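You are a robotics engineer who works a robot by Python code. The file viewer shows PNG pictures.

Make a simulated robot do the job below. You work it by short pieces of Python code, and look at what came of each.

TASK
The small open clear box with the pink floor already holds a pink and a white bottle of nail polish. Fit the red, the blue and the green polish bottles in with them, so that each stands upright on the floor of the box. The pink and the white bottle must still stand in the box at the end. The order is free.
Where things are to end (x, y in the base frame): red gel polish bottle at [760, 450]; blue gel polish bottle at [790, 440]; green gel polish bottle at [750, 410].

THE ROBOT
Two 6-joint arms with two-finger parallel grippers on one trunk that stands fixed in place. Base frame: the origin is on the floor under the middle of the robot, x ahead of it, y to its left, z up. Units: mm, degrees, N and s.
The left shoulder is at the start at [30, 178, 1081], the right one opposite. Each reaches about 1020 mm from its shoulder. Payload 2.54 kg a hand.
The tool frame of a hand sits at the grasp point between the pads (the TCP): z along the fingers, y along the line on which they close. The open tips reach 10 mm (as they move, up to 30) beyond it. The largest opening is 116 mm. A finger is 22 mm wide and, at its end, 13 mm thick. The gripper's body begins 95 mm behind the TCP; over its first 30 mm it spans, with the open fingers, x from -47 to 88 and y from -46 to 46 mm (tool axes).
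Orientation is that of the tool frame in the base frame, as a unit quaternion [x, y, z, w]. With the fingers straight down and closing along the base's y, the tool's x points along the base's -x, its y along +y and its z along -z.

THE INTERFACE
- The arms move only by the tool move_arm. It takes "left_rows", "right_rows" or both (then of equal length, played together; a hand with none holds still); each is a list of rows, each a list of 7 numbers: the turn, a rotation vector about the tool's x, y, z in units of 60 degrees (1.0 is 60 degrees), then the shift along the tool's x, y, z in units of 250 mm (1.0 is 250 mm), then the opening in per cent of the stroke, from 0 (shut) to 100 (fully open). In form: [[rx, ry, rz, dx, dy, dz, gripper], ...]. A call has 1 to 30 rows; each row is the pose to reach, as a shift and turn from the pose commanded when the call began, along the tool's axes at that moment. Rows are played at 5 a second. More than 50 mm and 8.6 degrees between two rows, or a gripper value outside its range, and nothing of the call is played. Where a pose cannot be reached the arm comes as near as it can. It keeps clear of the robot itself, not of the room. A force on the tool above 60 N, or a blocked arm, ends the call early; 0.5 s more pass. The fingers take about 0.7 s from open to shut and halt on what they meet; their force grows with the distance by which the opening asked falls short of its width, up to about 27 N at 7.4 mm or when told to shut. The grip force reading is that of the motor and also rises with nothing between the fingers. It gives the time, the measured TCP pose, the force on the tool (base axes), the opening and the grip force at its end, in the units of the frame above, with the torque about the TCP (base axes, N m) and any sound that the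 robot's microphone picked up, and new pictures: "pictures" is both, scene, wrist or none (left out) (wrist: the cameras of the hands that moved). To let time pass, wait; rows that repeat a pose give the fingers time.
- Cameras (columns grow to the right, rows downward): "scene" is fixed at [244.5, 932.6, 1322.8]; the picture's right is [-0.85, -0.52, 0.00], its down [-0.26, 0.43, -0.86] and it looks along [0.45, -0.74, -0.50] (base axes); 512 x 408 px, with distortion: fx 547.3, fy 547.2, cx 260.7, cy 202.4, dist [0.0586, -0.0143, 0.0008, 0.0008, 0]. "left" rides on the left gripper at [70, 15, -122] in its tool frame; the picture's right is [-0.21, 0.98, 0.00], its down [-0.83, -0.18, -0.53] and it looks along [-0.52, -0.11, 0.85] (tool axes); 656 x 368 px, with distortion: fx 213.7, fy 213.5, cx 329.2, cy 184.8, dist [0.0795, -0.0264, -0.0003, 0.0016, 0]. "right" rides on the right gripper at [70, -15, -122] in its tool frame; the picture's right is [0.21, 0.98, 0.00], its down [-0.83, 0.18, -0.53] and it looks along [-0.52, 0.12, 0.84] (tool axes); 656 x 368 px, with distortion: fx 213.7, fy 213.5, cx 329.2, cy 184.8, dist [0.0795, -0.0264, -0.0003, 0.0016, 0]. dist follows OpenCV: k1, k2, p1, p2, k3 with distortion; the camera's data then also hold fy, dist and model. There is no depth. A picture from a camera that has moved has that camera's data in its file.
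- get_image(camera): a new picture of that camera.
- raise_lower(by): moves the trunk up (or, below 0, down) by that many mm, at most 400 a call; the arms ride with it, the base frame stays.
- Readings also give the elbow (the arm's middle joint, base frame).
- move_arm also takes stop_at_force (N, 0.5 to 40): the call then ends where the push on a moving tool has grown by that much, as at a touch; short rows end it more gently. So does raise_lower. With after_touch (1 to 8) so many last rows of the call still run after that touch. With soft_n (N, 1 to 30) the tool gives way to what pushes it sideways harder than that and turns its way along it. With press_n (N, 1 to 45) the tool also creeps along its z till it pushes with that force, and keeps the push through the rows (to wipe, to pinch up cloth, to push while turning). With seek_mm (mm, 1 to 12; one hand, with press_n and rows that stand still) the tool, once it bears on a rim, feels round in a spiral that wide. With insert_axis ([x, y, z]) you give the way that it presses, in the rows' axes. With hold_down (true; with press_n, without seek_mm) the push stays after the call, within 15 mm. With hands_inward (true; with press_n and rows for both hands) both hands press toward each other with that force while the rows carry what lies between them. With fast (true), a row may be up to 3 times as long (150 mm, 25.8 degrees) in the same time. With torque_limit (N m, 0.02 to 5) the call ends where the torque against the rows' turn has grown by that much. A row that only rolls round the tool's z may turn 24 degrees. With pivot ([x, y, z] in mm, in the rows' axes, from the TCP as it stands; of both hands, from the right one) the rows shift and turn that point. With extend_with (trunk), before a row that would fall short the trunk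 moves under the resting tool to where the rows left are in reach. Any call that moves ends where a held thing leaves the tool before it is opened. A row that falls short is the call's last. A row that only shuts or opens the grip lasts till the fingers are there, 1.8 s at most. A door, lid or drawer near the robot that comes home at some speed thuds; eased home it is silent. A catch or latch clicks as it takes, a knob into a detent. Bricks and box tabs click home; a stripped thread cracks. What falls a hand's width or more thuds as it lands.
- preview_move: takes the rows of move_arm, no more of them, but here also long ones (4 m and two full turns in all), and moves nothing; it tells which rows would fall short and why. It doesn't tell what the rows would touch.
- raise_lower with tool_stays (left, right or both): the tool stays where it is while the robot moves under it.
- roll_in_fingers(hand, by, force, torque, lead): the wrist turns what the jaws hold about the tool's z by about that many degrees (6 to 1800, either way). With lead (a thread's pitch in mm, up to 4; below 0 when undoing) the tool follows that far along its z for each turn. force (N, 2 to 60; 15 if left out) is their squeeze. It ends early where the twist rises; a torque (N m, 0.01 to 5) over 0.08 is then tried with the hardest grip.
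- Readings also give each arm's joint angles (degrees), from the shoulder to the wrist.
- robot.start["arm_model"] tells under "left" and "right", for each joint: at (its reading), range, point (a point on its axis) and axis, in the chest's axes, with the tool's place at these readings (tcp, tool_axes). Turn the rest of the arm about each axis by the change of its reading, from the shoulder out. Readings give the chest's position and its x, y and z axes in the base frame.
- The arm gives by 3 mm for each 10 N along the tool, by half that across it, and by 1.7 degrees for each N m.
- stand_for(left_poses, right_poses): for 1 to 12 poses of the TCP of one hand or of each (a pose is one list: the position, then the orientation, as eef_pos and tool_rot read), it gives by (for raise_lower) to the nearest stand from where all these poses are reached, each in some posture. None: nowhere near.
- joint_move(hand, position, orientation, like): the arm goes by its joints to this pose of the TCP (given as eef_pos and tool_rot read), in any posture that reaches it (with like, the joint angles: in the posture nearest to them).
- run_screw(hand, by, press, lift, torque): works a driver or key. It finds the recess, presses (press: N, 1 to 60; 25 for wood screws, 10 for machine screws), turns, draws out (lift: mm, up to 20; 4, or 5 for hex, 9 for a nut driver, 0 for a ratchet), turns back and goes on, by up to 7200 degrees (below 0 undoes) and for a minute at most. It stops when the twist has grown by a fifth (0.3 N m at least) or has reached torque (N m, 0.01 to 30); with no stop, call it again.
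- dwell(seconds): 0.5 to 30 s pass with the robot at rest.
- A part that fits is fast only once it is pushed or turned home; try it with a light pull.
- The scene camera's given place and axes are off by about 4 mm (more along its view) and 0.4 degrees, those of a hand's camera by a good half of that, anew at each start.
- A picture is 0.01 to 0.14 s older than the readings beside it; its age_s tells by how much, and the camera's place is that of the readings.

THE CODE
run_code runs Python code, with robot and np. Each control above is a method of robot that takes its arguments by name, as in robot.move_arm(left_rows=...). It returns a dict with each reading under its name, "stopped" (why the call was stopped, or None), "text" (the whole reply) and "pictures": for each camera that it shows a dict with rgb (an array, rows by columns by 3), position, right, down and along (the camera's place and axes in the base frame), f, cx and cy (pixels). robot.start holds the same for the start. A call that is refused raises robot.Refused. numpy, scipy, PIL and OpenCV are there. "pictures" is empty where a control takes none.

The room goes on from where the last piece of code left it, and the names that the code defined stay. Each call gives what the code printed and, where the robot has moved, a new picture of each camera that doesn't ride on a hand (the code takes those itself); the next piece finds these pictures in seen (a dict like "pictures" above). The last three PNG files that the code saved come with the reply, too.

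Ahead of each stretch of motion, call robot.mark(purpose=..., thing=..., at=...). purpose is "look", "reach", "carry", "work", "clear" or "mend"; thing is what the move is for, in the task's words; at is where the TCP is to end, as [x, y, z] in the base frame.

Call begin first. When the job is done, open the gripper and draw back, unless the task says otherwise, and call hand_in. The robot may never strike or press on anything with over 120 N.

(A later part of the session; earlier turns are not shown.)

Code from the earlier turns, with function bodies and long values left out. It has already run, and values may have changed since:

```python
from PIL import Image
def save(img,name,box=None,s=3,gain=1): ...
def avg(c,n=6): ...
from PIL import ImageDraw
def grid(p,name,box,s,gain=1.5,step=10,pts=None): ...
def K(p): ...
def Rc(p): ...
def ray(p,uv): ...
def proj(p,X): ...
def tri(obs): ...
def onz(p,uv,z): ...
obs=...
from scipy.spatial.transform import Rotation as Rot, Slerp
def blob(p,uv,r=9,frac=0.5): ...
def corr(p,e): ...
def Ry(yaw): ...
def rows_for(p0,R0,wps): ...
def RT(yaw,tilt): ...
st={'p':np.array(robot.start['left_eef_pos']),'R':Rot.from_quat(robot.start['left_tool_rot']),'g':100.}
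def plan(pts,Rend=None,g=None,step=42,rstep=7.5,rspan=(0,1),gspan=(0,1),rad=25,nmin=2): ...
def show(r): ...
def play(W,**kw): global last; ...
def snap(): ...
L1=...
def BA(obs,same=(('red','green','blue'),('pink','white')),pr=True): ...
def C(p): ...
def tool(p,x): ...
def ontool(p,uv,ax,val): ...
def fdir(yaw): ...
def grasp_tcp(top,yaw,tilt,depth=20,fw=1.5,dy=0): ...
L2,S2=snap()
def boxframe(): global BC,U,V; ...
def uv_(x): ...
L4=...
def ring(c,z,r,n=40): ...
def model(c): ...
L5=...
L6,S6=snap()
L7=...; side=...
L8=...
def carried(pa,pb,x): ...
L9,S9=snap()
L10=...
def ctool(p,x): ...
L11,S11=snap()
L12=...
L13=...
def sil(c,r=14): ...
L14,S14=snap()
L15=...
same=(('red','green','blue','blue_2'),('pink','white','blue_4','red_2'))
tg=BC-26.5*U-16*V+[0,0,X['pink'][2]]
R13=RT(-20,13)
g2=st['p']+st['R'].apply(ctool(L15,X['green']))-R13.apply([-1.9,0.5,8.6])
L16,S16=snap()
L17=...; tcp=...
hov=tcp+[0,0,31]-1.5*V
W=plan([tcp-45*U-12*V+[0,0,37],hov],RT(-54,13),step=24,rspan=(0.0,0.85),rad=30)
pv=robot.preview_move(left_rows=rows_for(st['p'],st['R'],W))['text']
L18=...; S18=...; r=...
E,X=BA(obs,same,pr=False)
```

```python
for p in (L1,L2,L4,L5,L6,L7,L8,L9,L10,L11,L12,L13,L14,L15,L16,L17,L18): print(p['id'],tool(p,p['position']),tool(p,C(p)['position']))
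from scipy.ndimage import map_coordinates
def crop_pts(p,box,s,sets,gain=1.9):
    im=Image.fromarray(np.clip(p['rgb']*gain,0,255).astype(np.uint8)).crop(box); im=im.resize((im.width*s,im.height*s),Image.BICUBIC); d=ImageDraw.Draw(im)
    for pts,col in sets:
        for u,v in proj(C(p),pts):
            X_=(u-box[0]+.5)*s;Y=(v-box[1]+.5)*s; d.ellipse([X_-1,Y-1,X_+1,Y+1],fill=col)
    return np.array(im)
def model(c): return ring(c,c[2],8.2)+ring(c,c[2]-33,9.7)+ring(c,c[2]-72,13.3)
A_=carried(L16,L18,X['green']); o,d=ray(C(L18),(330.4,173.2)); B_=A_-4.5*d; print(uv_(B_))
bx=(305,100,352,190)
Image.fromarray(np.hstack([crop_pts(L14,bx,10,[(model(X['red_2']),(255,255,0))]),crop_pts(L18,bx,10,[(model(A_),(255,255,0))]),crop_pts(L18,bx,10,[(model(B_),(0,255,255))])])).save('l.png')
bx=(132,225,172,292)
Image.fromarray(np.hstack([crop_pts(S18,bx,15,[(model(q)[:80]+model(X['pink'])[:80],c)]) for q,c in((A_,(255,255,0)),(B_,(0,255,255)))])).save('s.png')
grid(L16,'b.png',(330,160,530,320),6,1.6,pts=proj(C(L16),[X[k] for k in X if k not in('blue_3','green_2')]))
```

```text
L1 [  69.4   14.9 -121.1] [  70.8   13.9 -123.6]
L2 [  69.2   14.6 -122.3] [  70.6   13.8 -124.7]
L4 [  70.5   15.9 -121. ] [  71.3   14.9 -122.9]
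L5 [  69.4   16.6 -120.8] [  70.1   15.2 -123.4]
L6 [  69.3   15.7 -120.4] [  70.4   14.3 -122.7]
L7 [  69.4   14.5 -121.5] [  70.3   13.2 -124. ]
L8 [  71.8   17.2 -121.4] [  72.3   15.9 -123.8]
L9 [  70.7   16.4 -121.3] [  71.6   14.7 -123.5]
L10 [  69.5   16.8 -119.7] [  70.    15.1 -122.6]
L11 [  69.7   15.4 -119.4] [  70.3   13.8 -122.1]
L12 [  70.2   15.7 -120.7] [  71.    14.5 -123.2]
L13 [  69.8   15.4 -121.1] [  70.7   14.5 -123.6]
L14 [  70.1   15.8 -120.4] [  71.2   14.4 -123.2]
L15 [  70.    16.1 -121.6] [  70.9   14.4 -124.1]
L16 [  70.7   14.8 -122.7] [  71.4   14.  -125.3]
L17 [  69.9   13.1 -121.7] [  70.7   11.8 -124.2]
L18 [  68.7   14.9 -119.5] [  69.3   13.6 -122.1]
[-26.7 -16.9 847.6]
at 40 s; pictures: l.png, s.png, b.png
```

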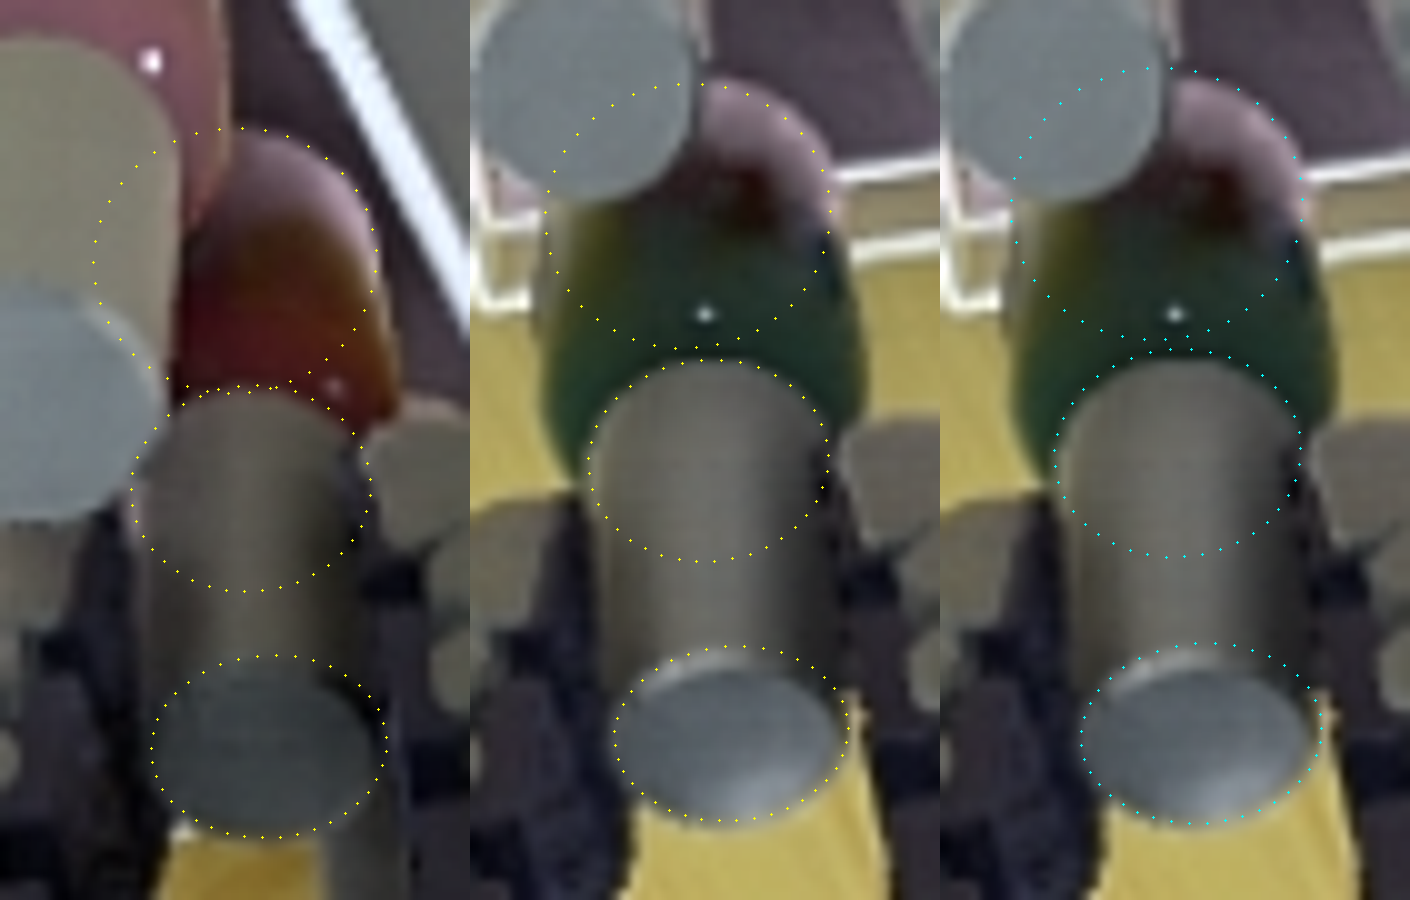

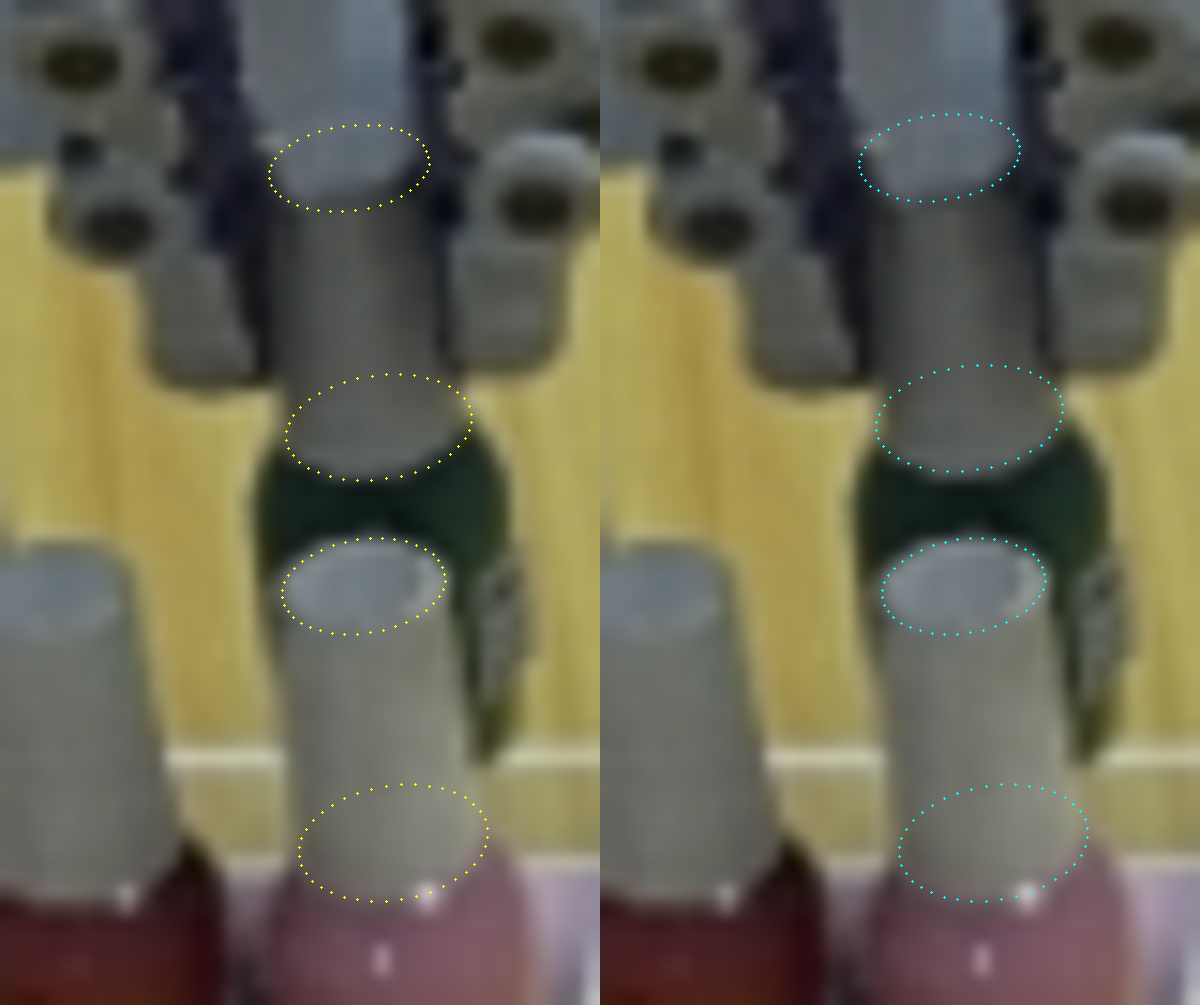

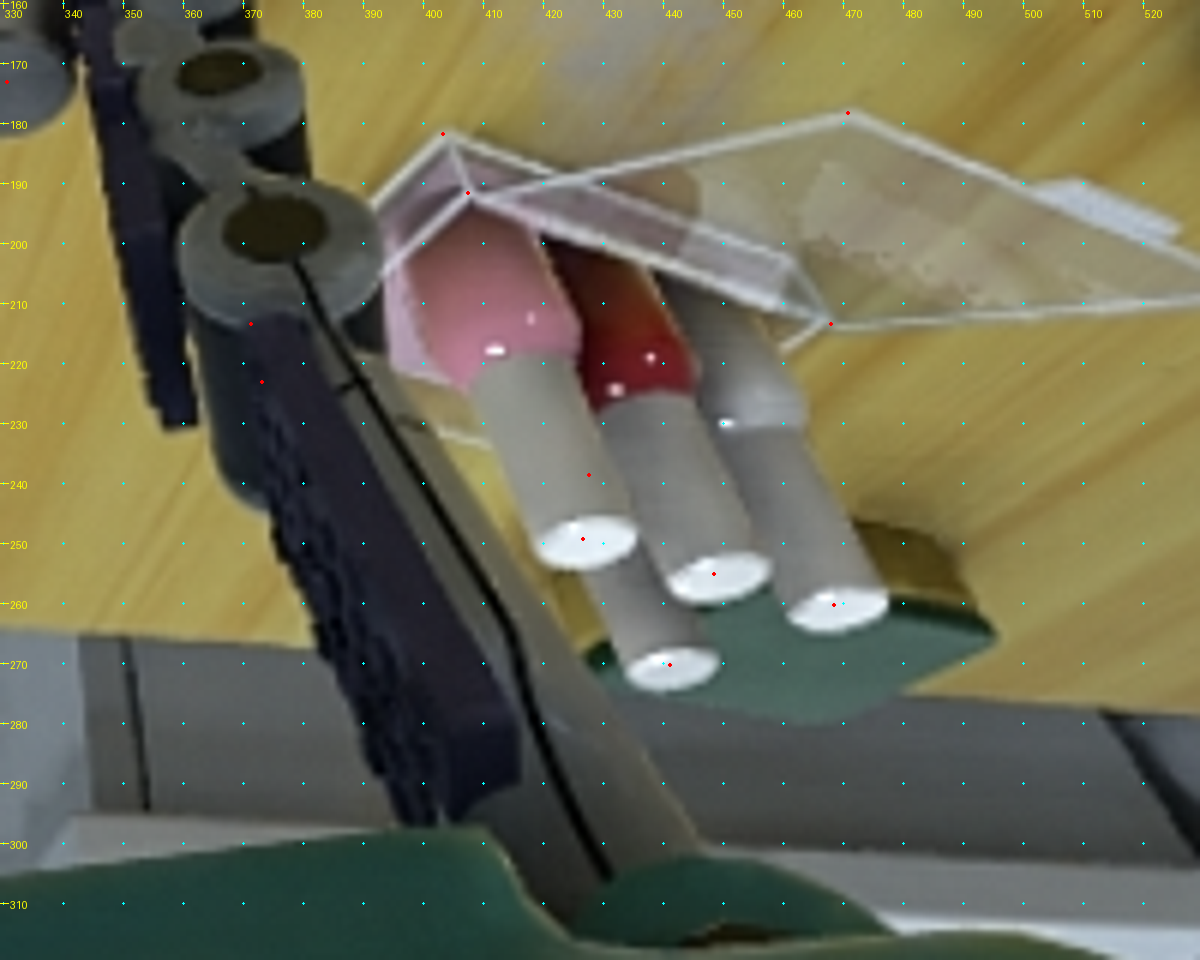

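```python
a=st['p']+2.1*V
W=[(a+[0,0,-d],st['R'],0) for d in (6,15,24,28,30.5)]
r=play(W,stop_at_force=3)
L19,S19=snap();L19['id']='L19';S19['id']='S'
top2=carried(L18,L19,(A_+B_)/2);print(uv_(top2))
grid(L19,'l.png',(275,40,450,200),6,1.6,pts=proj(C(L19),[X[k] for k in X if k not in('blue_3','green_2')]))
grid(S19,'s.png',(85,215,195,320),9,1.8,pts=proj(C(S19),model(top2)[:80]))
side([L18,L19],(295,100,365,200),6,'b.png')
```

```text
t 41.7 stopped None pos [749.8, 410.3, 823.4] cmd [750.5 409.  822.7] roterr [0.08 0.08 0.15] F [0.0, 0.4, 0.6] open 18.0 grip 26.6 q [21.9, 71.6, 0.0, 112.7, 12.6, 86.6, -76.1]
  > left joints allow a turn about the tool's z of: [90.0, -240.0]
[-25.3 -14.9 817.2]
at 42 s; pictures: scene, l.png, s.png, b.png
```

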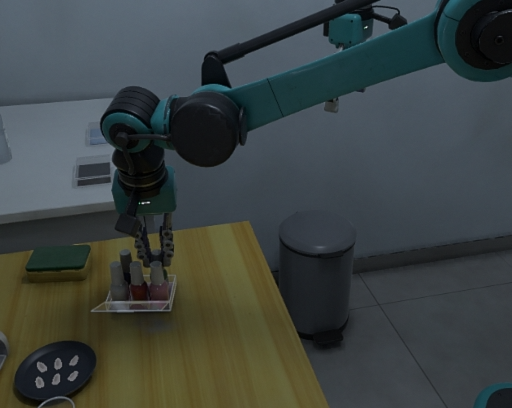

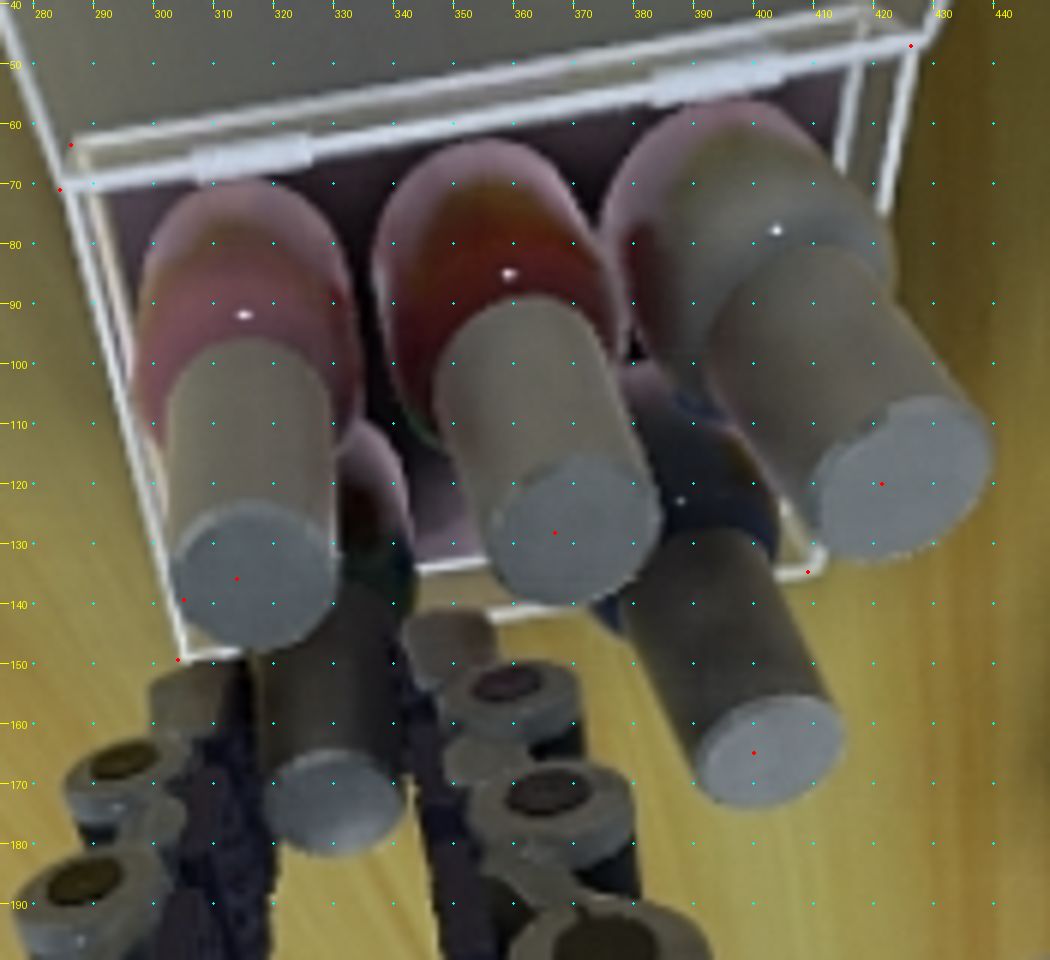

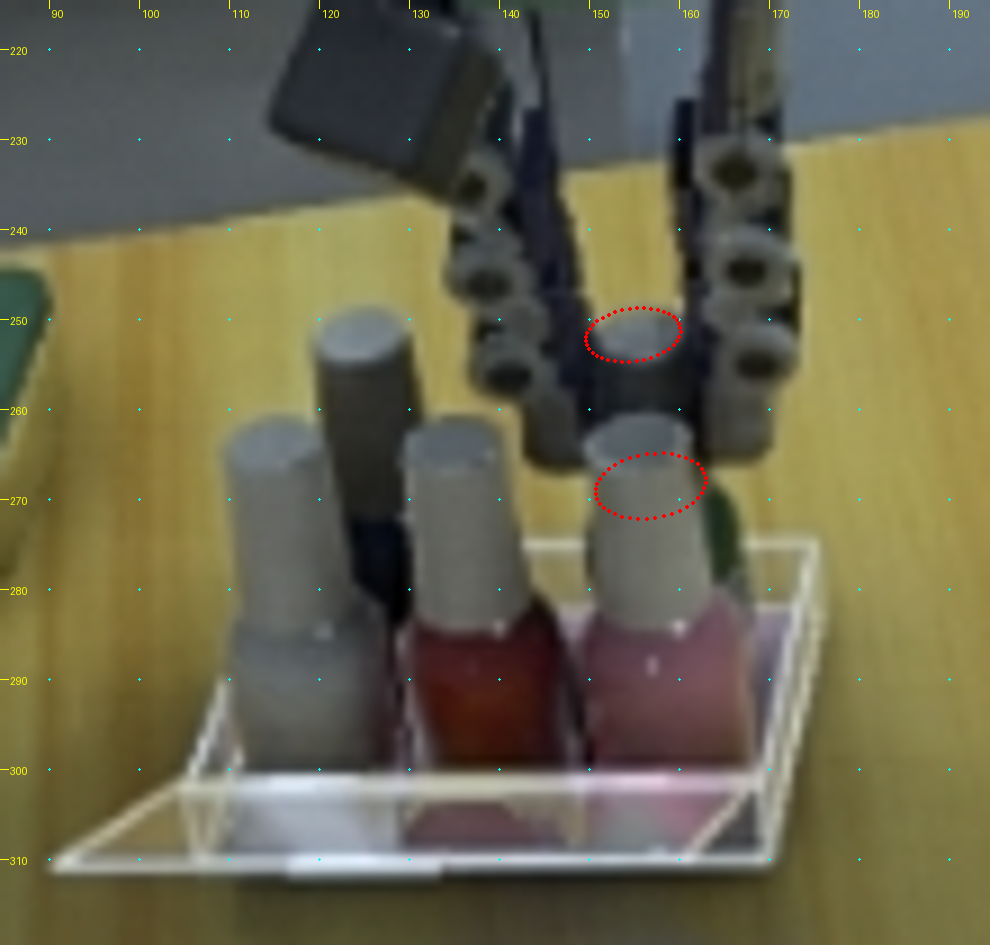

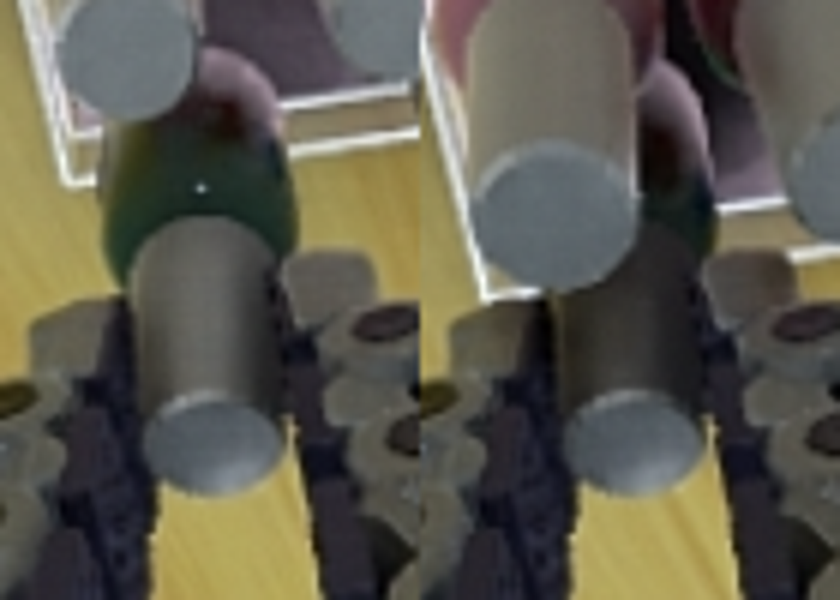

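```python
end=np.array([690,405,945.])
robot.mark(purpose='clear',thing='green gel polish bottle',at=[float(v) for v in end])
W=[(st['p'],st['R'],24)]; st['g']=24
W+=plan([st['p']+[0,0,75],end],g=100,step=28,gspan=(0.5,1),rad=25)
print([(w[0].round().tolist(),round(w[2])) for w in W])
r=play(W)
L20,S20=snap();L20['id']='L20';S20['id']='S'
R20=avg('right',4);R20['cam']='right';R20['id']='R20'
grid(L20,'l.png',(0,0,656,368),2,1.5,50)
grid(S20,'s.png',(85,235,195,320),9,1.8)
grid(R20,'r.png',(470,175,620,275),7,1.8)
```

```text
[([750.0, 409.0, 823.0], 24), ([750.0, 409.0, 830.0], 24), ([750.0, 409.0, 847.0], 24), ([750.0, 409.0, 872.0], 24), ([745.0, 409.0, 896.0], 24), ([729.0, 408.0, 915.0], 49), ([709.0, 406.0, 930.0], 75), ([696.0, 405.0, 940.0], 92), ([690.0, 405.0, 945.0], 100)]
t 44.2 stopped None pos [688.6, 406.5, 944.2] cmd [690. 405. 945.] roterr [-0.14  0.21  0.38] F [-0.7, 0.2, -1.4] open 115.3 grip 0.1 q [23.6, 50.9, 0.0, 111.0, 12.8, 87.1, -77.7]
  > left joints allow a turn about the tool's z of: [90.0, -250.0]
at 44 s; pictures: scene, l.png, s.png, r.png
```

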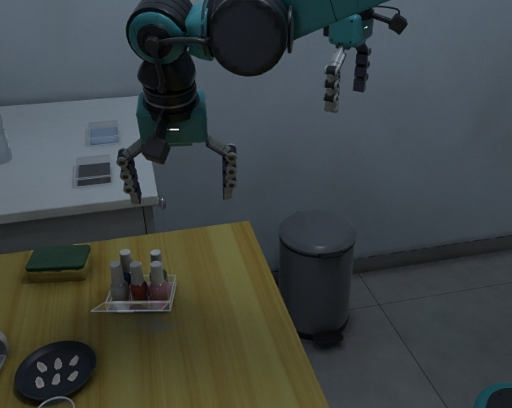

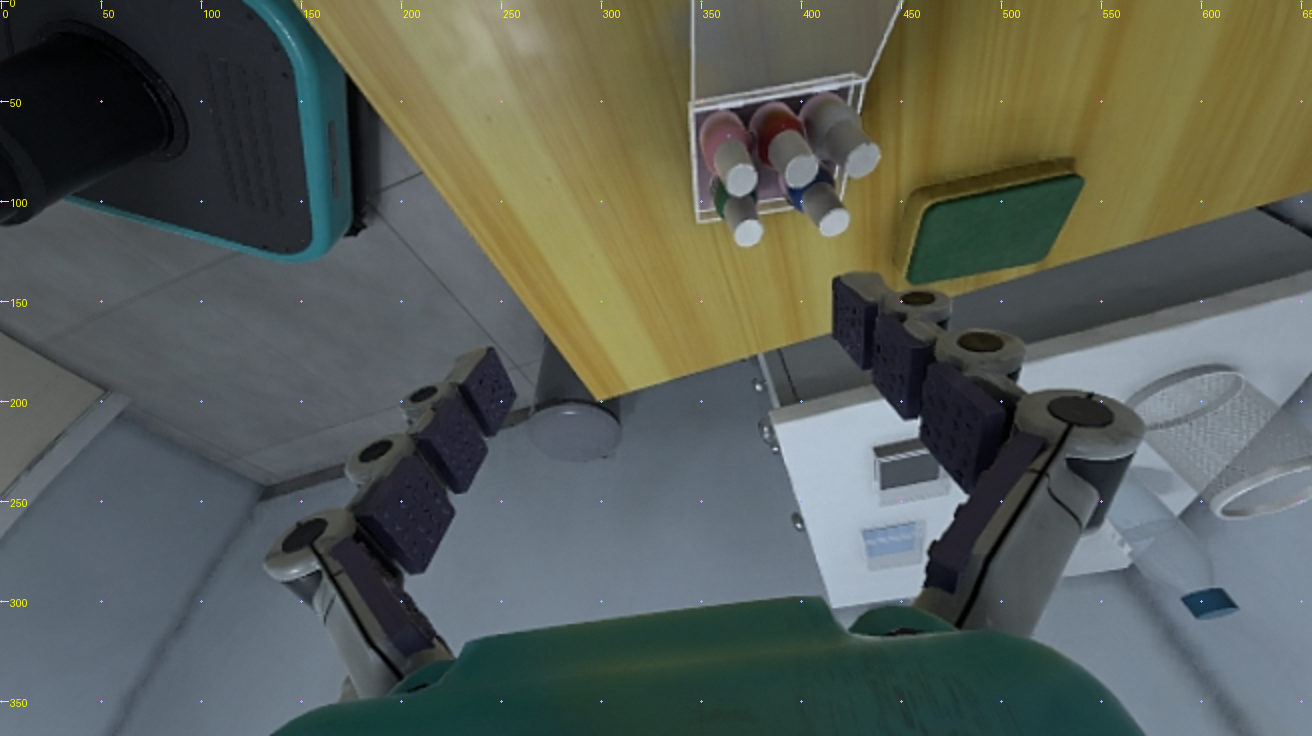

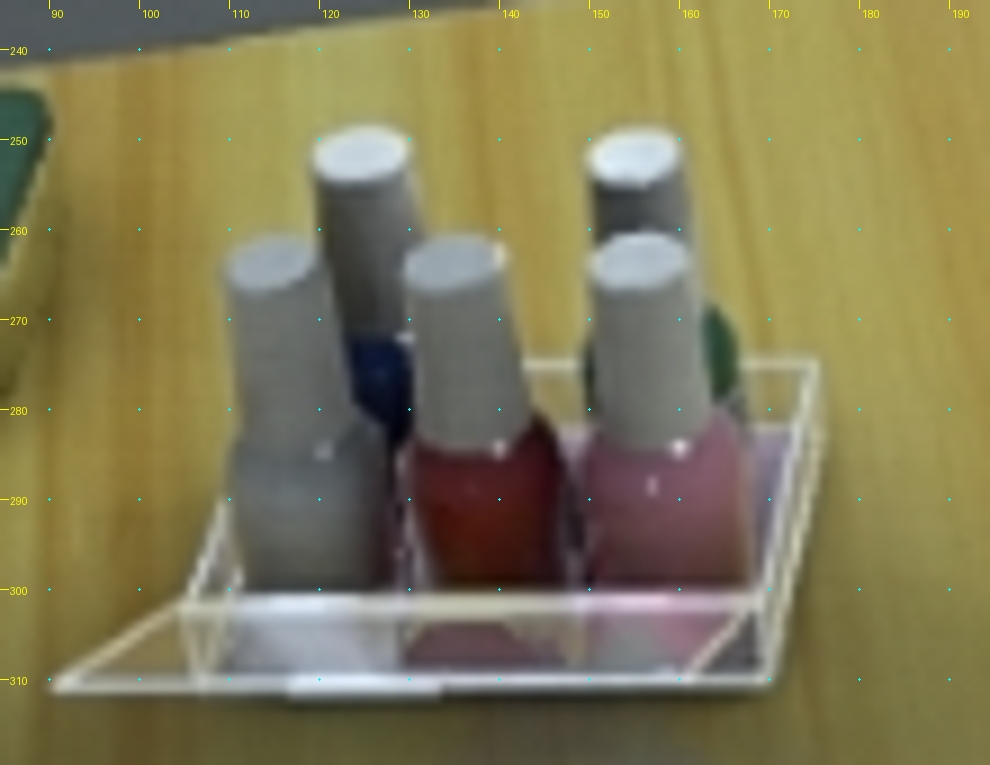

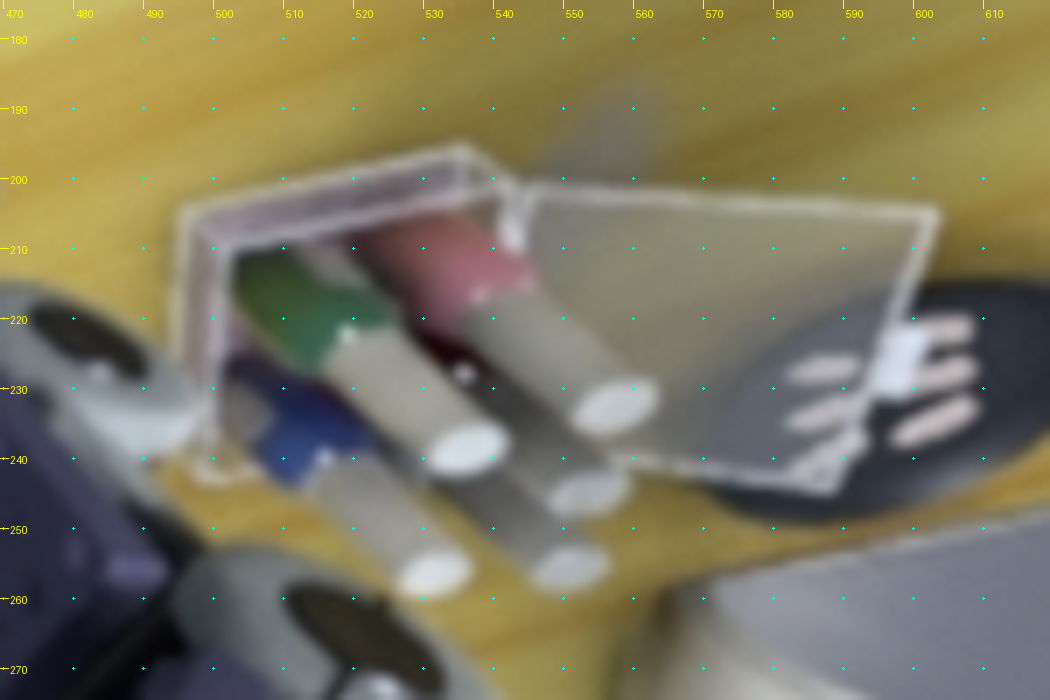

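```python
fin={'pink':((155.5,263.5),(370,90),(557.3,232.5)),'white':((114.9,263.7),(431,79),(551,255.6)),'red':((135,263.6),(400.5,85),(553.8,245)),'blue':((124.7,251.6),(416.8,110),(531.5,256.3)),'green':((154.8,251.8),(374,115.5),(536.2,238.6))}
for k,(a,b,c) in fin.items(): print(k,*tri([(C(S20),a),(C(L20),b),(C(R20),c)]))
```

```text
pink [730.8 431.7 816.3] [array([-0.1,  0.3]), array([-0.2,  0.5]), array([0.2, 0.1])]
white [783.7 464.2 816.2] [array([-0.2,  0.5]), array([-0.4,  1.2]), array([0.5, 0.1])]
red [758.  448.  816.3] [array([-0.3,  0.2]), array([-0.2,  0.8]), array([ 0.3, -0.1])]
blue [793.5 432.5 815.9] [array([-0.2,  0.5]), array([-0.1,  1.1]), array([ 0.4, -0.1])]
green [751.4 408.8 816.3] [array([0.1, 0.6]), array([0.2, 0.9]), array([0.4, 0.1])]
at 44 s; pictures: none, as the robot has not moved
```

Request:
hand_in()

```text
Handed in.
```

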